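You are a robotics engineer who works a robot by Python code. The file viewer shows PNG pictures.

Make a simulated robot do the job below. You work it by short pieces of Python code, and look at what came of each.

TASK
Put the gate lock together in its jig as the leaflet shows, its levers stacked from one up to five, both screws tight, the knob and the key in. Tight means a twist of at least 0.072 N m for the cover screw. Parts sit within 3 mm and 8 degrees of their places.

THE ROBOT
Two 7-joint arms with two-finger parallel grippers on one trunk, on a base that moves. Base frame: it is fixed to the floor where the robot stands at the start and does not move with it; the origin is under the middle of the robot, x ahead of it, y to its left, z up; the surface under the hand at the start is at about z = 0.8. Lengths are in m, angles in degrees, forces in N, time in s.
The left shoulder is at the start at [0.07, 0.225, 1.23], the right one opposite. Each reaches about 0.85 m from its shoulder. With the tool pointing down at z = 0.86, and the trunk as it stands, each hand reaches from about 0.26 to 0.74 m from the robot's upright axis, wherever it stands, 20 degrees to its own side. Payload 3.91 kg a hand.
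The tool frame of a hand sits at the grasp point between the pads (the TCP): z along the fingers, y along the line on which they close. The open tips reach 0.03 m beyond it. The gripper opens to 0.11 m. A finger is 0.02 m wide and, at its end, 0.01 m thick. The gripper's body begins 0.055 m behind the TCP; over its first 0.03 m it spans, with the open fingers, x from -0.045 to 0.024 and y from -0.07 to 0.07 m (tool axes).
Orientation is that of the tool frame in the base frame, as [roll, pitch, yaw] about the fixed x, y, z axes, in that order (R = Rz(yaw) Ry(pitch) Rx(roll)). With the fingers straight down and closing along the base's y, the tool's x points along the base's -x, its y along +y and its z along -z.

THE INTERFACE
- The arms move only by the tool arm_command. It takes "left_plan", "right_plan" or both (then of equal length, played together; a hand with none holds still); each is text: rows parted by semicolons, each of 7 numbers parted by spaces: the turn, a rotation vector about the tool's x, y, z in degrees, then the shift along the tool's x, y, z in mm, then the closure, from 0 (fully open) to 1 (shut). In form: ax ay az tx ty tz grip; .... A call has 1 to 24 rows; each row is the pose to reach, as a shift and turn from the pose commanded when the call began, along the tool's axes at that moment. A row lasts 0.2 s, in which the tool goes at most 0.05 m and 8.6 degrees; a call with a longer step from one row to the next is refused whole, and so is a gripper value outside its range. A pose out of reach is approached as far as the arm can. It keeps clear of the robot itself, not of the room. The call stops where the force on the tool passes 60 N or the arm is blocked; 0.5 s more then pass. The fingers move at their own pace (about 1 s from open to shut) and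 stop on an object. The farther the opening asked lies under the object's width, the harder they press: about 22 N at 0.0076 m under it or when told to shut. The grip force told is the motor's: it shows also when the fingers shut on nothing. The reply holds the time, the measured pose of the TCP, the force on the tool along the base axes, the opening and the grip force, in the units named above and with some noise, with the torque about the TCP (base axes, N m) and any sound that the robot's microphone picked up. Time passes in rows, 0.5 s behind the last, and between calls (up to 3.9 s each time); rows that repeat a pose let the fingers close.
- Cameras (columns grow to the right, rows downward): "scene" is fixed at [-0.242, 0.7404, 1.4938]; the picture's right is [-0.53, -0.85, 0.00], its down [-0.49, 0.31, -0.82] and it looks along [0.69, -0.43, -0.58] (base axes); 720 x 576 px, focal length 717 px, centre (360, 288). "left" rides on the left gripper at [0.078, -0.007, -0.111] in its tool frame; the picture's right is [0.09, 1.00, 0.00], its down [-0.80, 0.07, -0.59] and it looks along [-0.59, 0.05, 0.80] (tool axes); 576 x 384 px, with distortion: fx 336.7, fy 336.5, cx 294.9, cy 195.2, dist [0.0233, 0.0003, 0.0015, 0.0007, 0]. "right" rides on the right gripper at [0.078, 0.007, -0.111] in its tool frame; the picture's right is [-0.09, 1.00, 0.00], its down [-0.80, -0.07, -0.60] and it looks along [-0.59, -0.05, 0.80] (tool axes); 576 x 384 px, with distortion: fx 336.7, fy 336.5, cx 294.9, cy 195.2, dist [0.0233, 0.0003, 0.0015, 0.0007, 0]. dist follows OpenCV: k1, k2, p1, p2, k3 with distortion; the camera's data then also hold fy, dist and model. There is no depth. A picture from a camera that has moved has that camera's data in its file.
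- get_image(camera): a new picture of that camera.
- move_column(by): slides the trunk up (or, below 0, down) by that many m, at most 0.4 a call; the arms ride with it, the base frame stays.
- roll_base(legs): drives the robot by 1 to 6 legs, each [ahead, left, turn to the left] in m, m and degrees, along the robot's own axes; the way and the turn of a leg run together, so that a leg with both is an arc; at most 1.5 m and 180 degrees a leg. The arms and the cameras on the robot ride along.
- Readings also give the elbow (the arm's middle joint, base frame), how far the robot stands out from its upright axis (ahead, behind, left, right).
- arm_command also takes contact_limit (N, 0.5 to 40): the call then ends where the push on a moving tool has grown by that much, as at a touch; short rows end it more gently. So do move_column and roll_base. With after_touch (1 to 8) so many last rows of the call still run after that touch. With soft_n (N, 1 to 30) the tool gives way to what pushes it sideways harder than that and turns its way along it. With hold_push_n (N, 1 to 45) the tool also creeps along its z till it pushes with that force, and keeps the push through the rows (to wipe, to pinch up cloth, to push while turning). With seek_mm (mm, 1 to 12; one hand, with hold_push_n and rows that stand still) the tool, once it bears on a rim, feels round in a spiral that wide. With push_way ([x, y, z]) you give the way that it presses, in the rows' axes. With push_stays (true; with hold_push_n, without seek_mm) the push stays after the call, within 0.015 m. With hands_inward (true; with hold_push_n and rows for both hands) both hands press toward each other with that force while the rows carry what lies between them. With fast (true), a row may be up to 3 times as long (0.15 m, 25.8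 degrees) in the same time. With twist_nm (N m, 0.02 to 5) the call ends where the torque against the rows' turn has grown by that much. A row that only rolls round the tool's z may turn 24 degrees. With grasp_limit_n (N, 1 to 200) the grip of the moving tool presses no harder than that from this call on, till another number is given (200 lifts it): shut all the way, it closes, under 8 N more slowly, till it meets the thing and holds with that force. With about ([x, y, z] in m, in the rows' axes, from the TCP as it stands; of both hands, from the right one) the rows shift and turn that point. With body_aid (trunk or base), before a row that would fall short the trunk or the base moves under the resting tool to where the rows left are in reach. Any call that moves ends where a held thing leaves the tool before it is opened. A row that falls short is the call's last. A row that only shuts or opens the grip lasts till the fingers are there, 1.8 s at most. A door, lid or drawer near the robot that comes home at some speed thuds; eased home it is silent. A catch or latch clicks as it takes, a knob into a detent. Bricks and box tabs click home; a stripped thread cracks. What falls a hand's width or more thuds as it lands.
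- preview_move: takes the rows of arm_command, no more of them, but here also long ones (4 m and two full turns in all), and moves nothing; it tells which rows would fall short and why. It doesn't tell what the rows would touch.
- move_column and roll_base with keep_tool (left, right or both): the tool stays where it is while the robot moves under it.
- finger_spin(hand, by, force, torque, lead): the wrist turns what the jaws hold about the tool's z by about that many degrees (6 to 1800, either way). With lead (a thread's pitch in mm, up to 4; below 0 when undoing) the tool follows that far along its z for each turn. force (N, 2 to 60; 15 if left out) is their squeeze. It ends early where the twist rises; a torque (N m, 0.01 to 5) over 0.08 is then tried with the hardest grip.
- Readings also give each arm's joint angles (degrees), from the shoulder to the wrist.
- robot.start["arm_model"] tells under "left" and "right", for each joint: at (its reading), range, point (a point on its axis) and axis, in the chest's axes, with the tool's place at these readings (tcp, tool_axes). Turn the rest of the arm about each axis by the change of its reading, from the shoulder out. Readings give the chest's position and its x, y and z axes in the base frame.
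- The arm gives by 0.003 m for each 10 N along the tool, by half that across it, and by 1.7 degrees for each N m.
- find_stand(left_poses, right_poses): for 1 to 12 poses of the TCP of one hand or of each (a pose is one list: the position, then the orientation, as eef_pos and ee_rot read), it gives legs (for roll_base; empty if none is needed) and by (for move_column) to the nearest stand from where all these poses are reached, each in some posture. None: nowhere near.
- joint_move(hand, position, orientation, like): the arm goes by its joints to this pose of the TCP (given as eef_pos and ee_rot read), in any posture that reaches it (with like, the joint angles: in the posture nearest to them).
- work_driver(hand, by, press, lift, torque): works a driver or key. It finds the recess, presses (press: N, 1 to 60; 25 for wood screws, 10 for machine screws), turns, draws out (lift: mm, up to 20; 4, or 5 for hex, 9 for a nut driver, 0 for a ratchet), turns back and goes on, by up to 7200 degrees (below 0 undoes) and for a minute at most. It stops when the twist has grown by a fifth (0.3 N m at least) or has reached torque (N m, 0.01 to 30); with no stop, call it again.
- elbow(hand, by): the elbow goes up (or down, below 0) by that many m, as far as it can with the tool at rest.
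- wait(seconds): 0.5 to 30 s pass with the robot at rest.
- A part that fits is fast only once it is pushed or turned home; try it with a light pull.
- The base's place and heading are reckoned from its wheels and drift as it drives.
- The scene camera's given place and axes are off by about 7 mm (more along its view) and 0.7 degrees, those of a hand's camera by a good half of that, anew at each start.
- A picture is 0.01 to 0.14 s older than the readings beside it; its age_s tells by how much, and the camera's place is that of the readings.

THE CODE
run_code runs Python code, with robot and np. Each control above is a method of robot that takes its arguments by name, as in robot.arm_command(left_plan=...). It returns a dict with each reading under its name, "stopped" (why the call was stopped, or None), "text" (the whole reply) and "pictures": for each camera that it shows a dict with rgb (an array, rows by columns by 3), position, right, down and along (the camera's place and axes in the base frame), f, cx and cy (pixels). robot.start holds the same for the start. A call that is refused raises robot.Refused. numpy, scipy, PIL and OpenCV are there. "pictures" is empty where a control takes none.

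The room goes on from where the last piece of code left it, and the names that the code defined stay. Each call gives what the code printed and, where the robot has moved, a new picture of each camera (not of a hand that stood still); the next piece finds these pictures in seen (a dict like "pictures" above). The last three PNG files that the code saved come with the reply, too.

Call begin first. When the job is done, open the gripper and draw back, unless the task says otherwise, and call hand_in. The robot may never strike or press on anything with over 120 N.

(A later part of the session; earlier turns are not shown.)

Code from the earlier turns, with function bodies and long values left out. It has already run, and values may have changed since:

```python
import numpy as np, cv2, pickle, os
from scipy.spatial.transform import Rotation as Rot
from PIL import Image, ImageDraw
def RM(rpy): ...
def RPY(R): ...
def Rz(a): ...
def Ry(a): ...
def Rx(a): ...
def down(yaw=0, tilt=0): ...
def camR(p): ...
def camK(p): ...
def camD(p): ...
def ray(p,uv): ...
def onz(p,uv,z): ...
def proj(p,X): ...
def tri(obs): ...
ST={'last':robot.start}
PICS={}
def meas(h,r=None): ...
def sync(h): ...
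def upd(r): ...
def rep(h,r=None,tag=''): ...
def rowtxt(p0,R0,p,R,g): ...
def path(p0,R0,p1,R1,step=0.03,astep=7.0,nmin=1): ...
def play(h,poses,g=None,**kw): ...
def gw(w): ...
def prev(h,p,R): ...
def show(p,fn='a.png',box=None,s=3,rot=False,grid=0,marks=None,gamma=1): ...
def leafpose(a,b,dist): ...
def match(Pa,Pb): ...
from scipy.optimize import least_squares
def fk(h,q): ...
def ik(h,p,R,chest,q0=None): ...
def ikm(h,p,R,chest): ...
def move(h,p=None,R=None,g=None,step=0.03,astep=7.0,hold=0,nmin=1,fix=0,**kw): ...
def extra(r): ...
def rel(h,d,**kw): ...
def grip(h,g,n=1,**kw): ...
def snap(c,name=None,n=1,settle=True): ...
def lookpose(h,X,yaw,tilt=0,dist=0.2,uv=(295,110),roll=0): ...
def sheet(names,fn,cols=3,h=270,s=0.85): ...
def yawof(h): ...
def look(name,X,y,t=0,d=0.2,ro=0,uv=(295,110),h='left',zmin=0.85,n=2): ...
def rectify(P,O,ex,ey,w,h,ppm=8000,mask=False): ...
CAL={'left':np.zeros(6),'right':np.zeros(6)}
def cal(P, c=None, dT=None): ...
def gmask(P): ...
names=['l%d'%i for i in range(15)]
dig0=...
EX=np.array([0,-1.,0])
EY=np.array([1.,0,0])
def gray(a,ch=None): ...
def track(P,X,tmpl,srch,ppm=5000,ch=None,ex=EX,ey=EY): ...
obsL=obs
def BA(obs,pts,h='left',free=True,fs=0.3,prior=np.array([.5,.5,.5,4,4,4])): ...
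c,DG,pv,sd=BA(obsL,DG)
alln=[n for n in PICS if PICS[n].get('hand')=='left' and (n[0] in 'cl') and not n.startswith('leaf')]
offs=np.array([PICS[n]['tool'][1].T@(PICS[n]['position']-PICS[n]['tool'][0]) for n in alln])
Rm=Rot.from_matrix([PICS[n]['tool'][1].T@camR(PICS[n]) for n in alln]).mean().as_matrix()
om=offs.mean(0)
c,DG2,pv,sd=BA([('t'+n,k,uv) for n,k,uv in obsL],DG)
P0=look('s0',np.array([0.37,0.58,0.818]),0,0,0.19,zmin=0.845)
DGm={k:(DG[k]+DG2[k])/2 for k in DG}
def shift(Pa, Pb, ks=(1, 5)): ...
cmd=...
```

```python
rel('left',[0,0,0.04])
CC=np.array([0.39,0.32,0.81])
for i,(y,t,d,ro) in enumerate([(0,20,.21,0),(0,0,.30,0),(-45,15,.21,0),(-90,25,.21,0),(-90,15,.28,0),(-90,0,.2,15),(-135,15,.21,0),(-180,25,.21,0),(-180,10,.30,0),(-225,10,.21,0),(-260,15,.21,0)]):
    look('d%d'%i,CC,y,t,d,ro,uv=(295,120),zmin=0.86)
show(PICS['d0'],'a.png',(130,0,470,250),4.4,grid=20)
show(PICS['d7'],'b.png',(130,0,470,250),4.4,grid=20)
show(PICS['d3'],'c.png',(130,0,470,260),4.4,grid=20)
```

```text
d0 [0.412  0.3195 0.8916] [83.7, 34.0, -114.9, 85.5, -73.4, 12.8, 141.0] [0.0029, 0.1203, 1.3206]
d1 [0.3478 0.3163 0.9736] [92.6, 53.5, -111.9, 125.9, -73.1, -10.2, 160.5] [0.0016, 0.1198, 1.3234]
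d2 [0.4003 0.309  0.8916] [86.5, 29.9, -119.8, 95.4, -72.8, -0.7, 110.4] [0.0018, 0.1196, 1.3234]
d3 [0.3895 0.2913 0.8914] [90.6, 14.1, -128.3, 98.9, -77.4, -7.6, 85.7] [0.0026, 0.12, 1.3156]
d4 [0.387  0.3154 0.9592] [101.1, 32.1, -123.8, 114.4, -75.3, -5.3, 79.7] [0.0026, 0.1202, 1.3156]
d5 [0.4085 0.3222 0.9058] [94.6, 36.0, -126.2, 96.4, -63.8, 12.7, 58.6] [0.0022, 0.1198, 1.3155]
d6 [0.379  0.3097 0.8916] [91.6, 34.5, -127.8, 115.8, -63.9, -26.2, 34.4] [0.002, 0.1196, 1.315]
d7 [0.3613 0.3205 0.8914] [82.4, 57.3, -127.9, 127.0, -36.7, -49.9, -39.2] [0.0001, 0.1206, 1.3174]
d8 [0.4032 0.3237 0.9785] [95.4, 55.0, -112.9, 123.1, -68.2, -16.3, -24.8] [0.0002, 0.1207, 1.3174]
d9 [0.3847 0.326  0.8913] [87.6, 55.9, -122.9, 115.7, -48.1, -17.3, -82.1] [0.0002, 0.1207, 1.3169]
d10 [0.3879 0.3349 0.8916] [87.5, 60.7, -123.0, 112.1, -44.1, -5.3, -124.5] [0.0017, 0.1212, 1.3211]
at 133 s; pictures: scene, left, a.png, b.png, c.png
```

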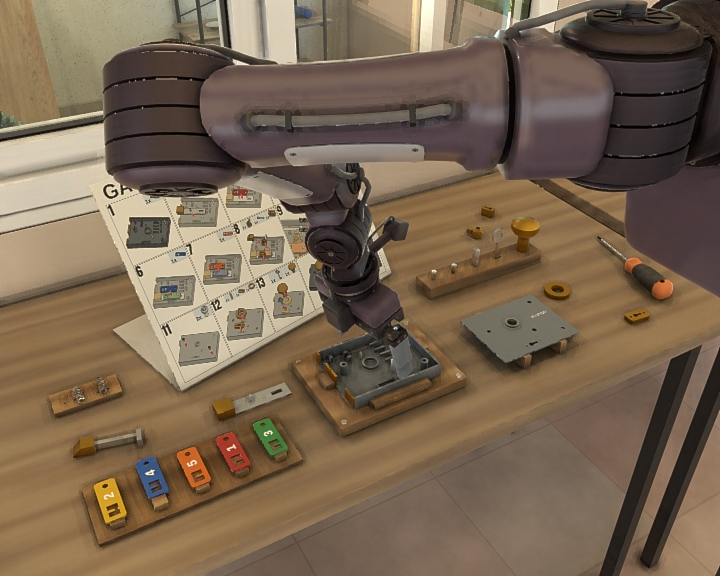

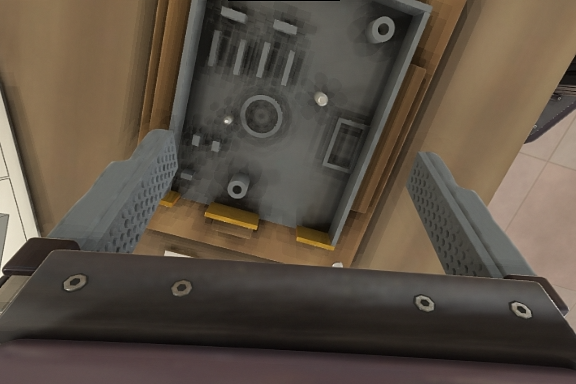

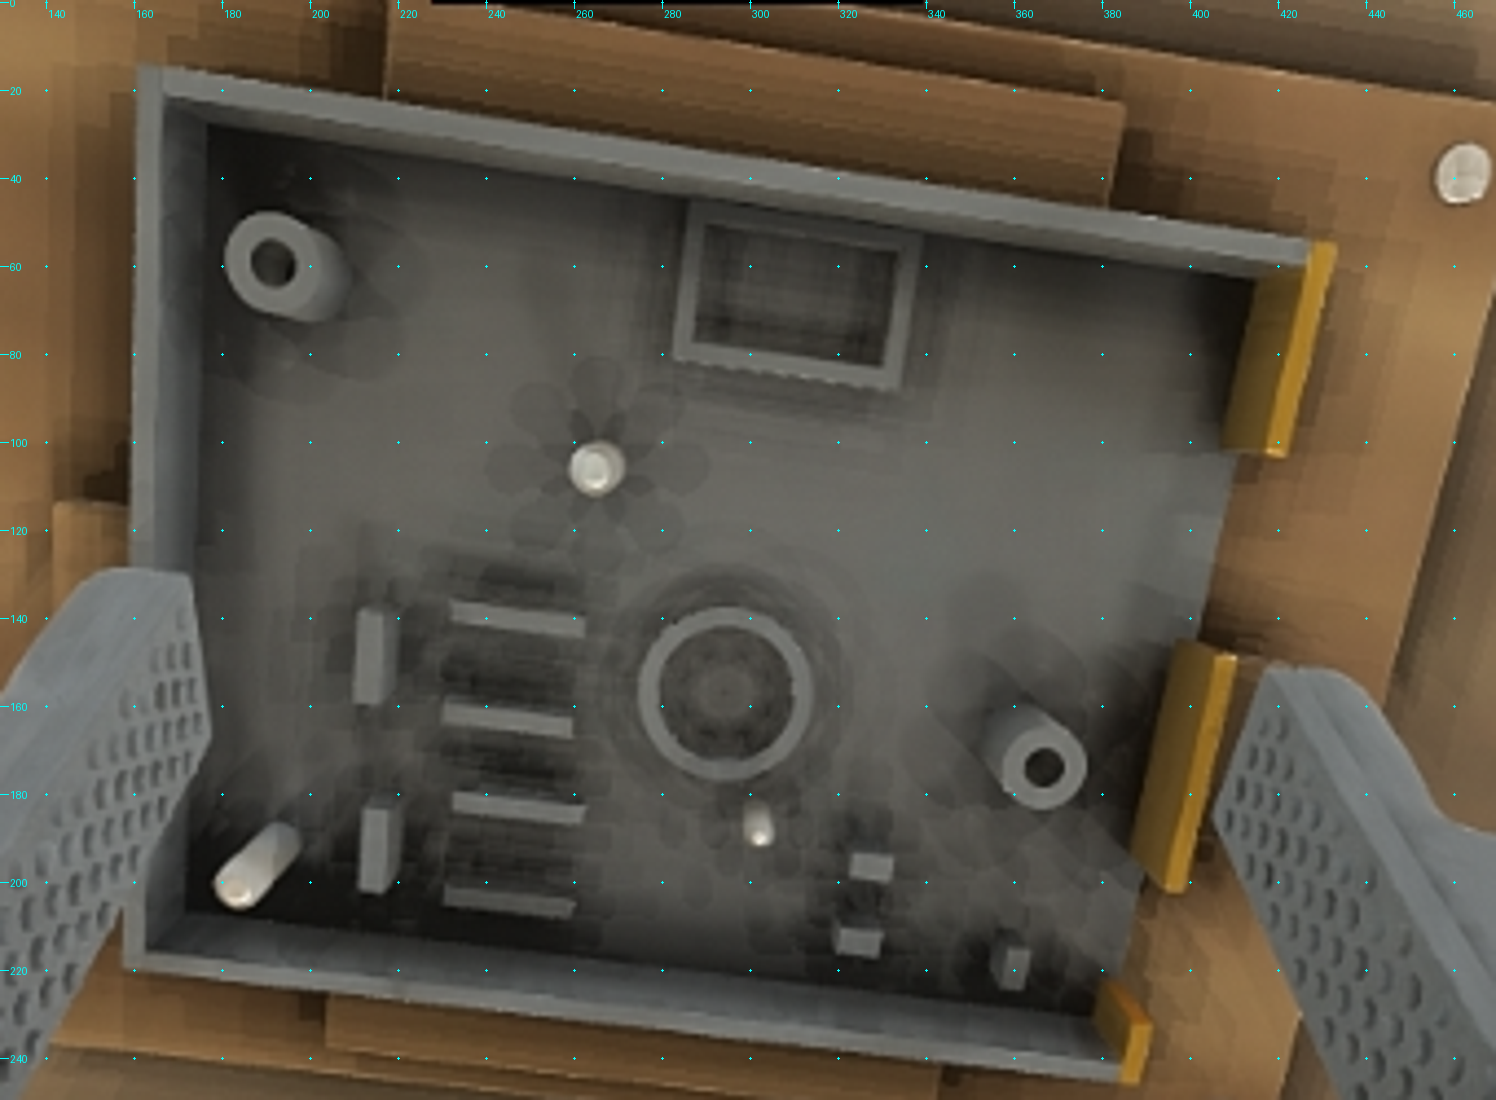

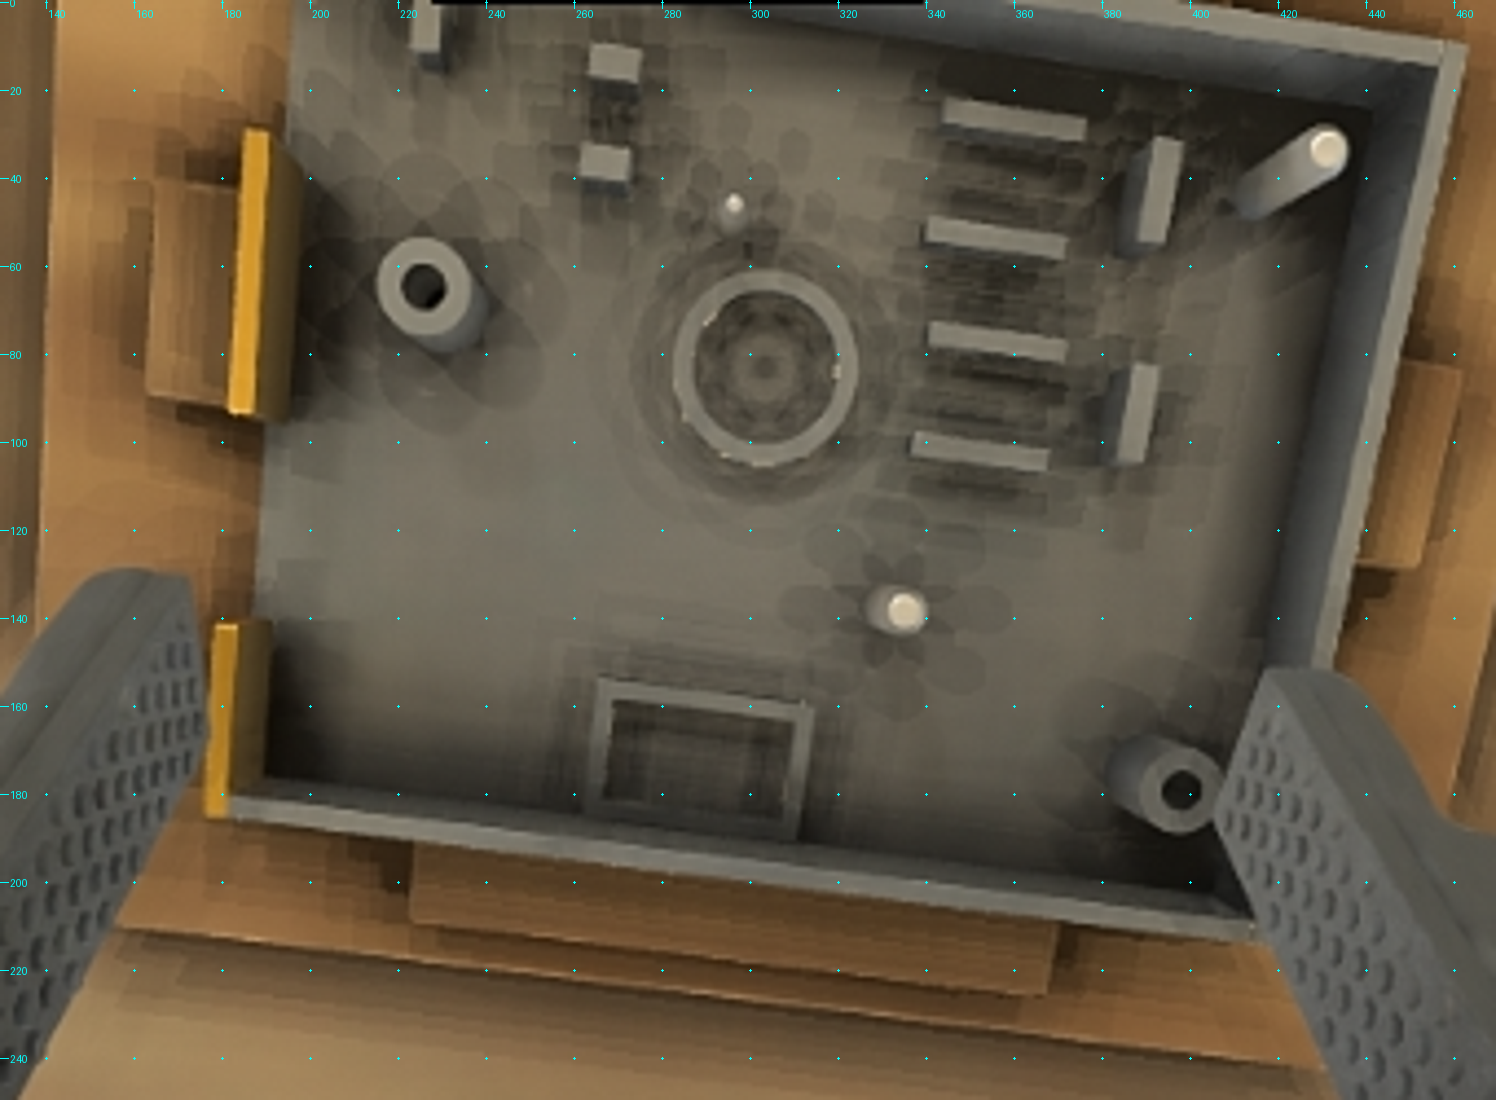

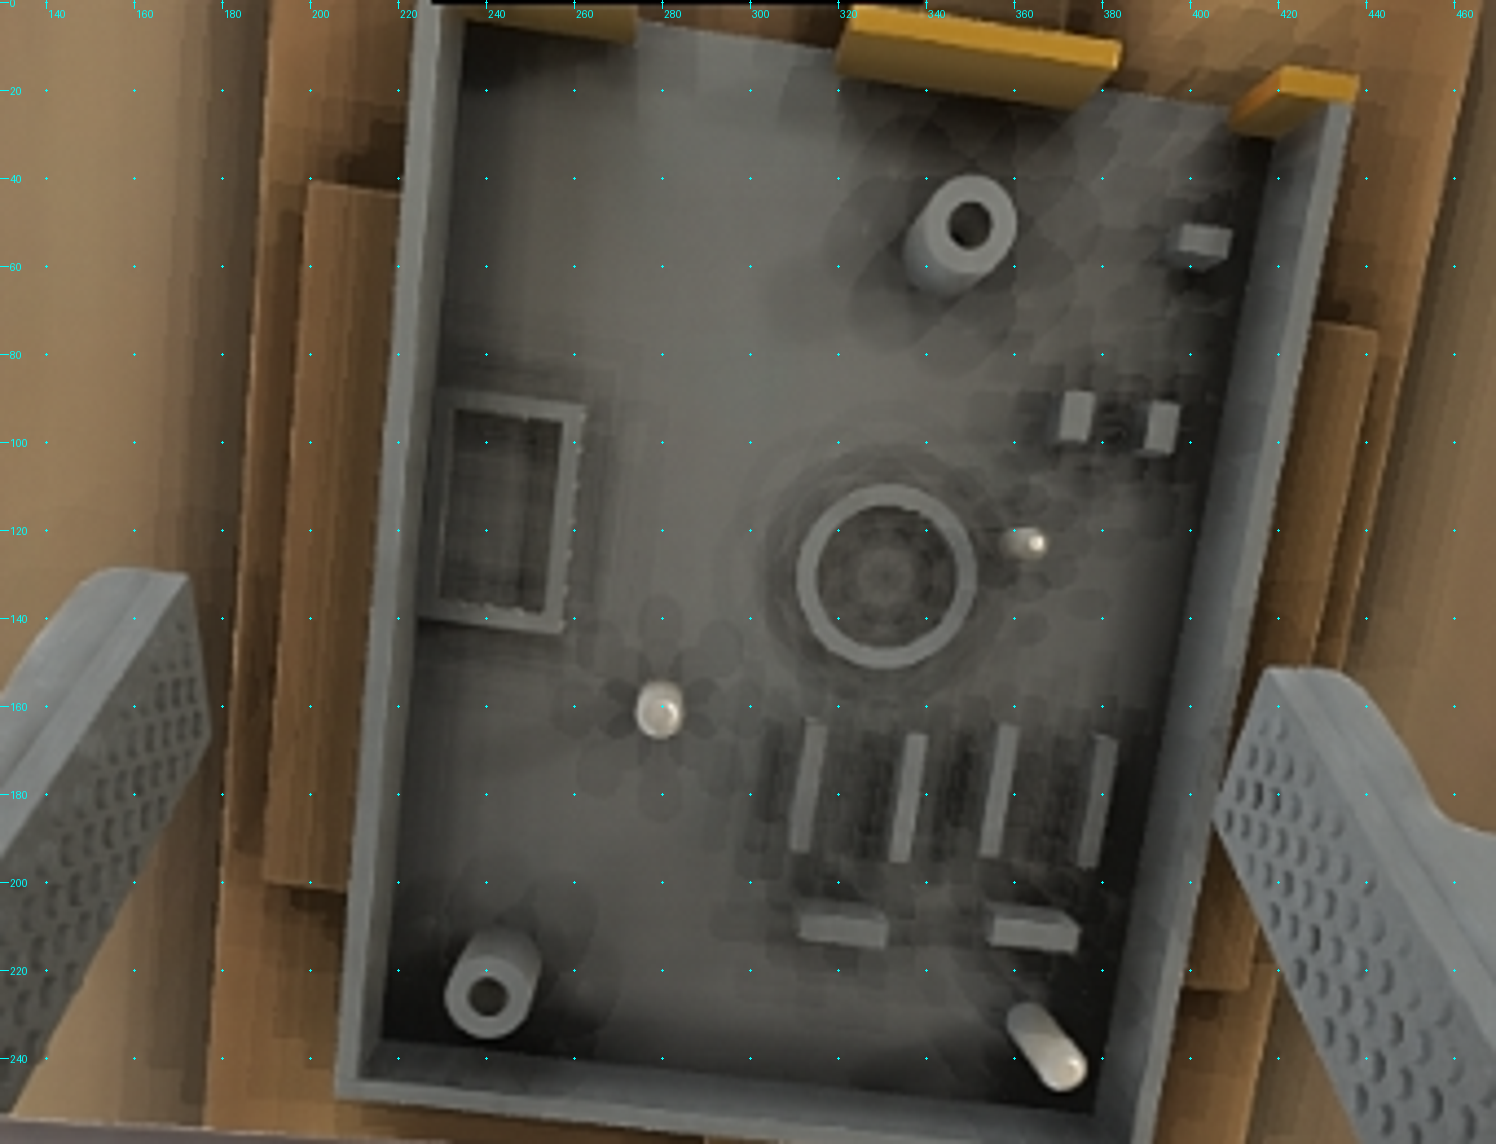

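```python
lib6=r'''
TOFF={'left':(np.array(%s),np.array(%s))}
def fused(P):
    # mean of the two independent pose sources (picture data, TCP reading)
    h=P['hand']; p,R=P['tool']; o,C=TOFF[h]
    U,_,Vt=np.linalg.svd(camR(P) if 'raw' not in P else P['raw'][1]); R1=U@Vt
    p1=np.array(P['position'] if 'raw' not in P else P['raw'][0])
    Rf=Rot.from_matrix([R1,R@C]).mean().as_matrix()
    return (p1+p+R@o)/2,Rf
def cal(P,c=None,dp=None):
    if 'hand' not in P: return P
    c=CAL[P['hand']] if c is None else c
    if 'fu' not in P: P['fu']=fused(P)
    p0,R0=P['fu']; Q=dict(P)
    R=R0@Rot.from_rotvec(c[:3],degrees=True).as_matrix(); p=p0+R0@c[3:6]/1000
    dp=P.get('dp') if dp is None else dp
    if dp is not None:
        R=Rot.from_rotvec(dp[:3],degrees=True).as_matrix()@R; p=p+dp[3:6]/1000
    Q.update(position=p,right=R[:,0],down=R[:,1],along=R[:,2])
    return Q
def zp(box,s): return lambda x,y: np.array([box[0]+x/s-0.5,box[1]+y/s-0.5])
'''%(np.round(om,5).tolist(),np.round(Rm,6).tolist())
open('lib6.py','w').write(lib6); exec(lib6)
Z=zp((130,0),4.4)
clk={'d0':dict(B1=(273,263),B2=(1044,766),ring=(726,693),piv=(594,468),post=(235,893),pin=(760,835),NR=(140,66),NL=(1337,243),FL=(1138,1084),FR=(123,966),pk1=(673,357),pk2=(900,391),r1=(518,618),r2=(507,720),r3=(518,807),r4=(510,903),S1=(369,656),S2=(377,851),G1=(872,866),G2=(859,942),G3=(1013,968),F1=(1276,457),F2a=(1226,655),F2b=(1175,892),F3=(1141,1022)),
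'd7':dict(B1=(1182,790),B2=(423,286),ring=(765,368),piv=(903,610),post=(1327,148),pin=(734,204),NL=(205,817),FR=(1467,45),pk1=(814,705),pk2=(597,678),r1=(980,451),r2=(998,341),r3=(996,238),r4=(1015,120),S1=(1138,413),S2=(1160,190),G1=(607,162),G2=(616,62),F1=(226,625),F2a=(240,413),F2b=(257,129)),
'd3':dict(B1=(488,996),B2=(970,224),ring=(886,577),piv=(660,716),post=(1067,1072),pin=(1037,543),NR=(336,1096),FL=(1358,76),pk1=(562,634),pk2=(586,405),r1=(808,785),r2=(908,798),r3=(999,791),r4=(1097,802),S1=(843,931),S2=(1034,934),G1=(1077,416),G2=(1162,428),G3=(1205,239),F2a=(843,15),F2b=(1120,52),F3=(1281,78))}
CP={}
for k in clk['d0']:
    X,res=tri([(cal(PICS[n]),Z(*clk[n][k])) for n in clk if k in clk[n]]); CP[k]=X; print(k,X,np.abs(res).max())
```

```text
B1 [0.3634 0.2639 0.8469] 0.6
B2 [0.4139 0.36   0.847 ] 1.0
ring [0.41   0.3197 0.8356] 0.8
piv [0.3825 0.3014 0.8508] 1.2
post [0.4356 0.2618 0.8556] 0.6
pin [0.4266 0.3252 0.8446] 1.1
NR [0.3467 0.2533 0.8569] 0.6
NL [0.3516 0.3814 0.8544] 0.5
FL [0.4501 0.3742 0.861 ] 0.4
FR [0.4497 0.2454 0.8477] 0.5
pk1 [0.3691 0.3094 0.8351] 1.1
pk2 [0.3706 0.3374 0.8386] 1.2
r1 [0.4023 0.2923 0.8376] 0.6
r2 [0.4156 0.2915 0.8371] 0.5
r3 [0.427  0.2936 0.8386] 0.6
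r4 [0.4392 0.2935 0.8416] 0.6
S1 [0.4082 0.2742 0.841 ] 0.8
S2 [0.4319 0.2768 0.8466] 0.8
G1 [0.4296 0.3402 0.8447] 0.8
G2 [0.4406 0.3399 0.843 ] 1.0
G3 [0.4415 0.3605 0.8459] 0.2
F1 [0.3743 0.3793 0.8546] 0.1
F2a [0.3976 0.3796 0.849 ] 1.3
F2b [0.4273 0.3774 0.8527] 0.9
F3 [0.4439 0.375  0.8559] 0.4
at 133 s; pictures: none, as the robot has not moved
```

```python
lib7=r'''
from scipy.ndimage import map_coordinates, gaussian_filter1d
import scipy.sparse as sp
# an edge sample: X(3) T(3) N(3, outward normal of the side face) mode pol ; mm in the object's frame
def eseg(a,b,nrm,n,mode=0,pol=1,trim=0.12):
    a=np.array(a,float); b=np.array(b,float); t=np.linspace(trim,1-trim,n) if n>1 else np.array([.5])
    T=(b-a)/np.linalg.norm(b-a)
    return np.c_[a+t[:,None]*(b-a),np.tile(np.r_[T,nrm,mode,pol],(n,1))]
def erect(u0,u1,v0,v1,z,nu,nv,mode=0,pol=1,s=1,trim=0.15):
    o=[]
    if nu: o+=[eseg((u0,v0,z),(u1,v0,z),(0,-s,0),nu,mode,pol,trim),eseg((u0,v1,z),(u1,v1,z),(0,s,0),nu,mode,pol,trim)]
    if nv: o+=[eseg((u0,v0,z),(u0,v1,z),(-s,0,0),nv,mode,pol,trim),eseg((u1,v0,z),(u1,v1,z),(s,0,0),nv,mode,pol,trim)]
    return np.vstack(o)
def ecirc(u,v,z,r,n,mode=0,pol=1,s=1,a0=0,a1=360):
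    a=np.radians(a0+(a1-a0)*(np.arange(n)+.5)/n); c,sn=np.cos(a),np.sin(a); o=np.zeros(n)
    return np.c_[u+r*c,v+r*sn,o+z,-sn,c,o,s*c,s*sn,o,o+mode,o+pol]
def ecyl(u,v,z0,z1,r,n,pol=0):
    # silhouette of an upright cylinder: mode 2, worked out per view; N holds (side, radius)
    z=np.linspace(z0,z1,n); o=np.zeros(n)
    return np.vstack([np.c_[o+u,o+v,z,o,o,o+1,o+s,o+r,o,o+2,o+pol] for s in (-1,1)])
B0=np.array([[0,1.,0],[-1,0,0],[0,0,1]])   # object u = -y, v = +x at yaw 0
def frame(q):
    return np.array([q['x'],q['y'],q['z']])/1000, Rz(q['yaw'])@B0@Rx(q.get('rx',0))@Ry(q.get('ry',0))
def toW(q,X):
    o,R=frame(q); return o+np.array(X,float)@R.T/1000
def toL(q,X):
    o,R=frame(q); return (np.array(X,float)-o)@R*1000
def eworld(E,q,cp):
    o,R=frame(q); X=o+E[:,:3]@R.T/1000; T=E[:,3:6]@R.T; N=E[:,6:9]@R.T
    c=E[:,9]==2
    if c.any():
        n=np.cross(T[c],X[c]-cp); n/=np.linalg.norm(n,axis=1)[:,None]; n*=E[c,6][:,None]
        X[c]+=n*E[c,7][:,None]/1000; N[c]=n
    return X,T,N
def emeasure(P,E,q,rad,thr=4,chan=None,occ=None):
    cp=P['position']; X,T,N=eworld(E,q,cp)
    V=cp-X; V/=np.linalg.norm(V,axis=1)[:,None]
    ok=((X-cp)@P['along']>0.03)&((E[:,9]>=1)|((V*N).sum(1)<0.02))
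    a=proj(P,X); t=proj(P,X+T*2e-4)-a; t/=np.linalg.norm(t,axis=1)[:,None]+1e-12
    n=np.c_[-t[:,1],t[:,0]]; n*=np.where(((proj(P,X+N*2e-4)-a)*n).sum(1)<0,-1,1)[:,None]
    m=gmask(P) if P['rgb'].shape[0]==384 else np.full(P['rgb'].shape[:2],255,np.uint8)
    if occ is not None: m=m&occ
    H,W=m.shape
    for k in (-rad-1,0,rad+1):
        b=np.round(a+n*k).astype(int); ins=(b[:,0]>=0)&(b[:,0]<W)&(b[:,1]>=0)&(b[:,1]<H)
        ok&=ins; ok[ins]&=m[b[ins,1],b[ins,0]]>0
    i=np.where(ok)[0]
    if not len(i): return i,np.zeros((0,2)),np.zeros((0,2))
    g=gray(P['rgb']) if chan is None else chan(P['rgb'].astype(np.float32))
    s=np.arange(-rad-1.5,rad+1.51,0.25)
    pr=0
    for k in (-0.8,0,0.8):
        pts=a[i,None]+n[i,None]*s[None,:,None]+t[i,None]*k
        pr=pr+map_coordinates(g,[pts[...,1],pts[...,0]],order=1,mode='nearest')/3
    d=-gaussian_filter1d(pr,2.0,axis=1,order=1)*4
    pol=E[i,10][:,None]; d=np.where(pol==0,np.abs(d),d*pol)
    pk=np.zeros_like(d,bool); pk[:,1:-1]=(d[:,1:-1]>d[:,:-2])&(d[:,1:-1]>=d[:,2:]); pk&=np.abs(s)<=rad
    sc=np.where(pk&(d>thr),d*np.exp(-0.5*(s/(rad*0.8))**2),0); j=sc.argmax(1); r=np.arange(len(i)); good=sc[r,j]>0
    j=np.clip(j,1,len(s)-2); den=d[r,j-1]-2*d[r,j]+d[r,j+1]; off=s[j]+0.25*0.5*(d[r,j-1]-d[r,j+1])/np.where(den==0,-1,den)
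    return i[good],(a[i]+n[i]*off[:,None])[good],n[i][good]
def efit(views,model,q,free,rads=(4,2,1.5),vfree=False,cfree=False,prior=None,thr=4,chan=None,occ=None,vs=(0.08,0.4),fs=0.3,verbose=True,w=0.15):
    # views: raw picture dicts; w: weight of an edge residual against the priors (edges are correlated)
    q=dict(q); h=views[0].get('hand'); c=CAL[h].copy() if h else None; nv=len(views); nf=len(free); prior=prior or {}
    dps=[np.array(P.get('dp',np.zeros(6)),float) for P in views]
    fixedE=None if any(k not in ('x','y','z','yaw','rx','ry') for k in free) else model(q)
    for rad in rads:
        E=model(q)
        M=[emeasure(cal(P,c if P.get('hand')==h else None,dp),E,q,rad,thr,chan,None if occ is None else occ(P,q)) for P,dp in zip(views,dps)]
        def un(x):
            qq=dict(q); qq.update(zip(free,x[:nf])); o=nf; cc=c
            if cfree: cc=x[o:o+6]; o+=6
            dd=x[o:].reshape(-1,6) if vfree else dps
            return qq,cc,dd
        ne=sum(len(m[0]) for m in M)
        def f(x):
            qq,cc,dd=un(x); E=model(qq) if fixedE is None else fixedE; out=[]
            for P,dp,(i,m,n) in zip(views,dd,M):
                if not len(i): continue
                Q=cal(P,cc if P.get('hand')==h else None,dp); r=((proj(Q,eworld(E[i],qq,Q['position'])[0])-m)*n).sum(1)
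                out.append(np.sign(r)*np.sqrt(np.log1p((r/fs)**2))*w*3)
            out.append([(qq[k]-prior[k][0])/prior[k][1] if k in prior else (qq[k]-q[k])/20 for k in free])
            if cfree: out.append(cc/np.array([.5,.5,.5,4,4,4]))
            if vfree: out.append((dd/np.repeat(vs,3)).ravel())
            return np.concatenate(out)
        x=np.r_[[q[k] for k in free],c if cfree else [],np.ravel(dps) if vfree else []]
        ng=nf+6*cfree
        def jac(x):
            f0=f(x); J=np.zeros((len(f0),len(x)))
            for k in range(ng):
                y=x.copy(); y[k]+=1e-4; J[:,k]=(f(y)-f0)/1e-4
            if vfree:
                for k in range(6):
                    y=x.copy(); y[ng+k::6]+=1e-4; d=(f(y)-f0)/1e-4; o=0
                    for v,m in enumerate(M):
                        J[o:o+len(m[0]),ng+6*v+k]=d[o:o+len(m[0])]; o+=len(m[0]); r=ne+ng+6*v+k; J[r,ng+6*v+k]=d[r]
            return J
        s=least_squares(f,x,jac,max_nfev=25,x_scale='jac',ftol=1e-5)
        q,c,dps=un(s.x); dps=list(dps)
    r=s.fun[:ne]/(3*w); r=np.sqrt(np.expm1(r**2))*fs
    sd=np.sqrt(np.diag(np.linalg.pinv(s.jac.T@s.jac)))
    if verbose: print('n',ne,'med',np.median(r).round(2),'inl',np.mean(r<0.5).round(2),' '.join('%s=%.2f(%.2f)'%(k,q[k],e) for k,e in zip(free,sd)), ('cal %s %s'%(c,sd[nf:nf+6])) if cfree else '')
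    return dict(q={k:float(v) for k,v in q.items()},c=c,dps=dps,M=M,res=r,sd=sd)
def overlay(P,items,fn='a.png',box=None,s=4,dp=None,allpts=True,gamma=1,grid=0):
    Q=cal(P,None,dp); pts=[]
    for model,q in items:
        E=model(q); X,T,N=eworld(E,q,Q['position']); pts.append(proj(Q,X))
    if box is None:
        a=np.vstack(pts); H,W=P['rgb'].shape[:2]
        box=(max(0,a[:,0].min()-15),max(0,a[:,1].min()-15),min(W,a[:,0].max()+15),min(H,a[:,1].max()+15))
    box=tuple(int(b) for b in box); im=show(P,None,box,s,gamma=gamma,grid=grid); d=ImageDraw.Draw(im)
    for a,col in zip(pts,[(0,255,0),(255,0,255),(0,255,255),(255,255,0)]*3):
        for u,v in a:
            x,y=(u+.5-box[0])*s,(v+.5-box[1])*s; d.rectangle([x-1,y-1,x+.5,y+.5],fill=col)
    if fn: im.save(fn)
    return im
def mosaic(ims,fn,cols=2):
    w=max(i.width for i in ims); hh=max(i.height for i in ims); rows=-(-len(ims)//cols)
    o=Image.new('RGB',(w*cols,hh*rows))
    for k,i in enumerate(ims): o.paste(i,(k%cols*w,k//cols*hh))
    o.save(fn)
def m_case0(q):
    o=[ecirc(q['b1u'],q['b1v'],q['bz'],q['bri'],16,1,1,-1),ecirc(q['b2u'],q['b2v'],q['bz'],q['bri'],16,1,1,-1),
       ecirc(q['b1u'],q['b1v'],q['bz'],q['bro'],24,0,1),ecirc(q['b2u'],q['b2v'],q['bz'],q['bro'],24,0,1),
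       ecirc(q['ru'],q['rv'],q['rz'],q['rro'],32,0,1),ecirc(q['ru'],q['rv'],q['rz'],q['rri'],32,0,1,-1)]
    return np.vstack(o)
'''
open('lib7.py','w').write(lib7); exec(lib7)
cv_=[PICS[n] for n in PICS if n[0] in 'cd' and n[1].isdigit()]; print(len(cv_))
q=dict(x=400,y=313.5,z=850,yaw=-2.2)
for k,v in CP.items(): print(k,toL(q,v).round(1),end='; ')
b1,b2,rg=toL(q,CP['B1']),toL(q,CP['B2']),toL(q,CP['ring'])
q.update(b1u=b1[0],b1v=b1[1],b2u=b2[0],b2v=b2[1],bz=-3,bri=2.4,bro=5.2,ru=rg[0],rv=rg[1],rz=-14,rro=10.5,rri=8.3)
mosaic([overlay(P,[(m_case0,q)],None,(130,0,470,260),1.1) for P in cv_],'a.png',4)
```

```text
21
B1 [ 50.9 -34.6  -3.1]; B2 [-47.   12.1  -3. ]; ring [ -6.5   9.8 -14.4]; piv [ 12.7 -17.1   0.8]; post [50.3 37.6  5.6]; pin [-12.8  26.1  -5.4]; NR [ 62.2 -50.9   6.9]; NL [-66.  -50.9   4.4]; FL [-62.5  47.7  11. ]; FR [66.2 52.3 -2.3]; pk1 [  5.3 -30.7 -14.9]; pk2 [-22.8 -30.3 -11.4]; r1 [ 21.1   3.1 -12.4]; r2 [ 21.4  16.4 -12.9]; r3 [ 18.9  27.7 -11.4]; r4 [18.5 40.  -8.4]; S1 [39.   9.7 -9. ]; S2 [35.4 33.3 -3.4]; G1 [-27.8  28.5  -5.3]; G2 [-28.   39.5  -7. ]; G3 [-48.6  39.6  -4.1]; F1 [-64.7 -28.2   4.6]; F2a [-66.   -4.9  -1. ]; F2b [-64.9  24.9   2.7]; F3 [-63.1  41.5   5.9];
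at 133 s; pictures: a.png
```

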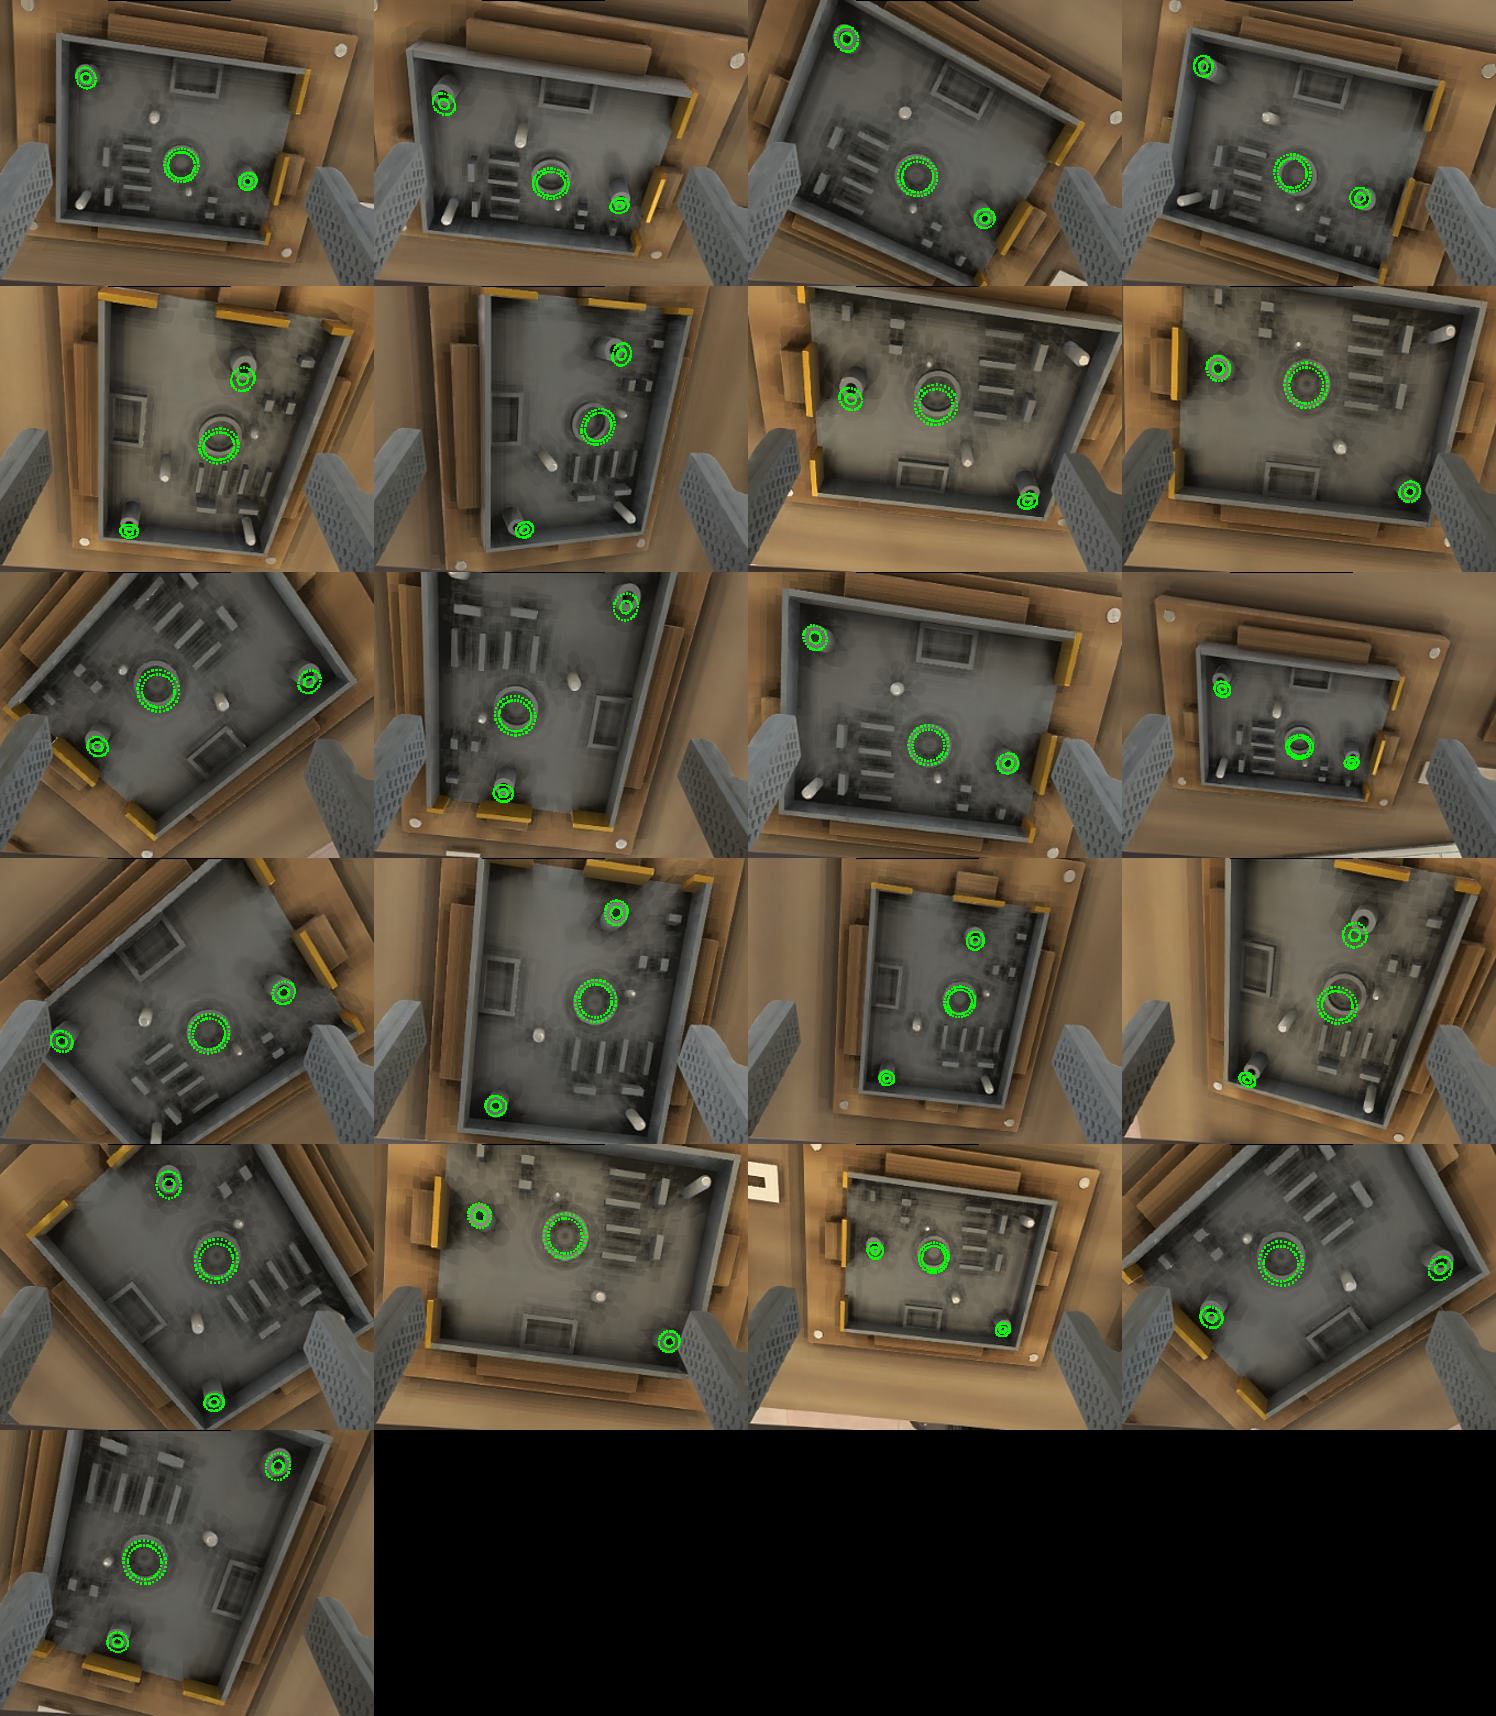

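```python
cn=[n for n in PICS if n[0] in 'cd' and n[1].isdigit()]
pts={k:onz(cal(PICS['d3']),Z(*clk['d3'][k]),z) for k,z in (('B1',.838),('B2',.838),('ring',.826))}; pts.update(DGm)
for it,sr in enumerate((0.006,0.003,0.002)):
    obsC=[]
    for k,sz in (('B1',.0095),('B2',.0095),('ring',.024)):
        Pr=cal(PICS['d3']); Xr=onz(Pr,Z(*clk['d3'][k]),pts[k][2]); tm=gray(rectify(Pr,Xr,EX,EY,sz,sz,4000))
        for n in cn:
            t=track(cal(PICS[n]),Xr,tm,sr,4000)
            if t and t[1]>0.6: obsC.append((n,k,t[0]))
    c,pts,pv,sd=BA(obsC+obsL,pts); CAL['left']=c
    print(len(obsC),c,sd[:6],np.sqrt(np.mean(np.vstack(list(pv.values()))**2)))
print(pts)
for n,v in pv.items(): print(n,len(v),v.mean(0).round(2),v.std(0).round(2))
```

```text
61 [-0.1771  0.1318 -0.4042 -0.6665 -4.3342  1.763 ] [0.099  0.1207 0.2291 0.3503 0.4684 1.5505] 0.6801019008618777
61 [-0.1767  0.1309 -0.4047 -0.6622 -4.3312  1.7526] [0.099  0.1207 0.2291 0.3504 0.4685 1.5507] 0.6801580110216239
61 [-0.1766  0.1309 -0.4047 -0.6623 -4.331   1.7525] [0.099  0.1207 0.2291 0.3504 0.4685 1.5508] 0.680205621820257
{1: array([0.3713, 0.5501, 0.8176]), 2: array([0.3774, 0.6995, 0.8177]), 3: array([0.3698, 0.5006, 0.817 ]), 4: array([0.3855, 0.648 , 0.8174]), 5: array([0.3732, 0.6004, 0.8175]), 'B1': array([0.363 , 0.2619, 0.8352]), 'B2': array([0.4147, 0.3615, 0.8351]), 'ring': array([0.411 , 0.3197, 0.8229])}
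c0 3 [-0.45 -0.44] [0.04 0.11]
c1 3 [-0.06 -1.53] [0.04 0.19]
c2 3 [0.87 0.19] [0.15 0.15]
c3 3 [ 0.04 -0.53] [0.14 0.05]
c5 3 [ 0.05 -0.26] [0.05 0.09]
c7 3 [ 1.1  -1.18] [0.02 0.09]
c9 3 [-0.47 -0.64] [0.06 0.2 ]
c10 3 [-0.51 -0.8 ] [0.26 0.12]
c11 3 [1.67 0.22] [0.09 0.05]
c12 3 [-1.18  1.27] [0.27 0.3 ]
d0 3 [-1.27 -1.01] [0.12 0.06]
d1 3 [0.06 0.3 ] [0.14 0.04]
d3 3 [-0.06 -0.12] [0.03 0.1 ]
d4 3 [0.59 0.55] [0.06 0.1 ]
d5 3 [0.56 2.02] [0.05 0.26]
d6 3 [0.12 0.57] [0.11 0.36]
d8 3 [ 0.26 -0.1 ] [0.14 0.06]
d9 3 [-0.24 -0.16] [0.11 0.02]
d10 3 [-0.33  0.2 ] [0.02 0.01]
d2 2 [ 0.45 -0.71] [0.08 0.09]
d7 2 [-0.21  0.78] [0.01 0.  ]
l0 3 [-0.7  -0.22] [0.06 0.09]
l1 3 [0.34 0.76] [0.1  0.15]
l2 3 [-0.09  0.32] [0.24 0.13]
l3 5 [0.27 0.48] [0.17 0.16]
l4 5 [-0.25  0.69] [0.29 0.16]
l5 5 [-0.36 -0.82] [0.07 0.27]
l6 2 [-0.16 -0.83] [0.1  0.06]
l8 4 [0.35 0.33] [0.07 0.07]
l9 4 [ 0.23 -0.76] [0.14 0.07]
l10 3 [1.18 0.75] [0.44 0.17]
l11 4 [-0.18 -0.25] [0.3  0.18]
l12 4 [-0.37 -0.1 ] [0.03 0.17]
l13 3 [-0.65  0.61] [0.08 0.12]
l14 1 [-0.49  0.48] [0. 0.]
at 133 s; pictures: none, as the robot has not moved
```

```python
q=dict(x=400,y=313.5,z=835.1,yaw=-2.2)
b1,b2,rg=toL(q,pts['B1']),toL(q,pts['B2']),toL(q,pts['ring'])
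q.update(b1u=b1[0],b1v=b1[1],b2u=b2[0],b2v=b2[1],bz=0,bri=2.4,bro=5.4,ru=rg[0],rv=rg[1],rz=-12.2,rro=11,rri=8.7)
F=efit(cv_,m_case0,q,'b1u b1v b2u b2v bz bri bro ru rv rz rro rri'.split(),(3,2,1.5),True,True,thr=2.5)
q=F['q']; CAL['left']=F['c']
for P,dp in zip(cv_,F['dps']): P['dp']=dp
for k in clk['d0']:
    X,res=tri([(cal(PICS[n]),Z(*clk[n][k])) for n in clk if k in clk[n]]); CP[k]=X; print(k,toL(q,X).round(1),np.abs(res).max(),end=' ; ')
ims=[Image.fromarray(rectify(cal(PICS[n]),toW(q,[0,0,z]),frame(q)[1][:,0],frame(q)[1][:,1],0.15,0.12,5000)) for n,z in (('d0',0),('d7',0),('d3',0),('c10',0))]
mosaic(ims,'a.png')
```

```text
n 1937 med 0.06 inl 1.0 b1u=53.34(0.32) b1v=-35.47(0.39) b2u=-48.53(0.26) b2v=13.20(0.30) bz=0.04(0.61) bri=2.58(0.02) bro=5.51(0.03) ru=-6.47(0.17) rv=10.96(0.15) rz=-12.57(0.62) rro=11.98(0.06) rri=9.41(0.05) cal [-0.195   0.0176 -0.1501 -0.4018 -4.2653  0.7097] [0.0951 0.1567 0.308  0.4372 0.4691 1.1264]
B1 [ 53.7 -35.5  -1.2] 0.2 ; B2 [-49.3  13.7  -3.3] 0.2 ; ring [ -6.5  11.1 -14.7] 0.2 ; piv [ 13.8 -17.2   1.7] 0.3 ; post [53.3 40.4  6.8] 0.3 ; pin [-13.1  28.4  -5.5] 0.3 ; NR [ 68.6 -54.    0.9] 0.1 ; NL [-69.3 -53.1   4.2] 0.0 ; FL [-71.   57.1  -2.3] 0.1 ; FR [70.3 55.9 -1.7] 0.2 ; pk1 [  6.  -31.6 -14.6] 0.3 ; pk2 [-23.6 -31.2 -11.3] 0.4 ; r1 [ 22.6   4.1 -12.2] 0.4 ; r2 [ 22.9  18.1 -12.6] 0.3 ; r3 [ 20.3  30.1 -11.3] 0.3 ; r4 [19.9 43.  -8.3] 0.3 ; S1 [41.4 11.  -8.5] 0.2 ; S2 [37.7 36.  -3. ] 0.4 ; G1 [-29.1  31.   -5.6] 0.3 ; G2 [-29.2  42.7  -7.4] 0.2 ; G3 [-54.6  47.4 -18. ] 0.2 ; F1 [-68.  -29.    4.3] 0.2 ; F2a [-69.6  -4.3  -1.5] 1.1 ; F2b [-68.4  27.2   2.5] 0.3 ; F3 [-71.5  49.8  -7.7] 0.1 ;
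at 133 s; pictures: a.png
```

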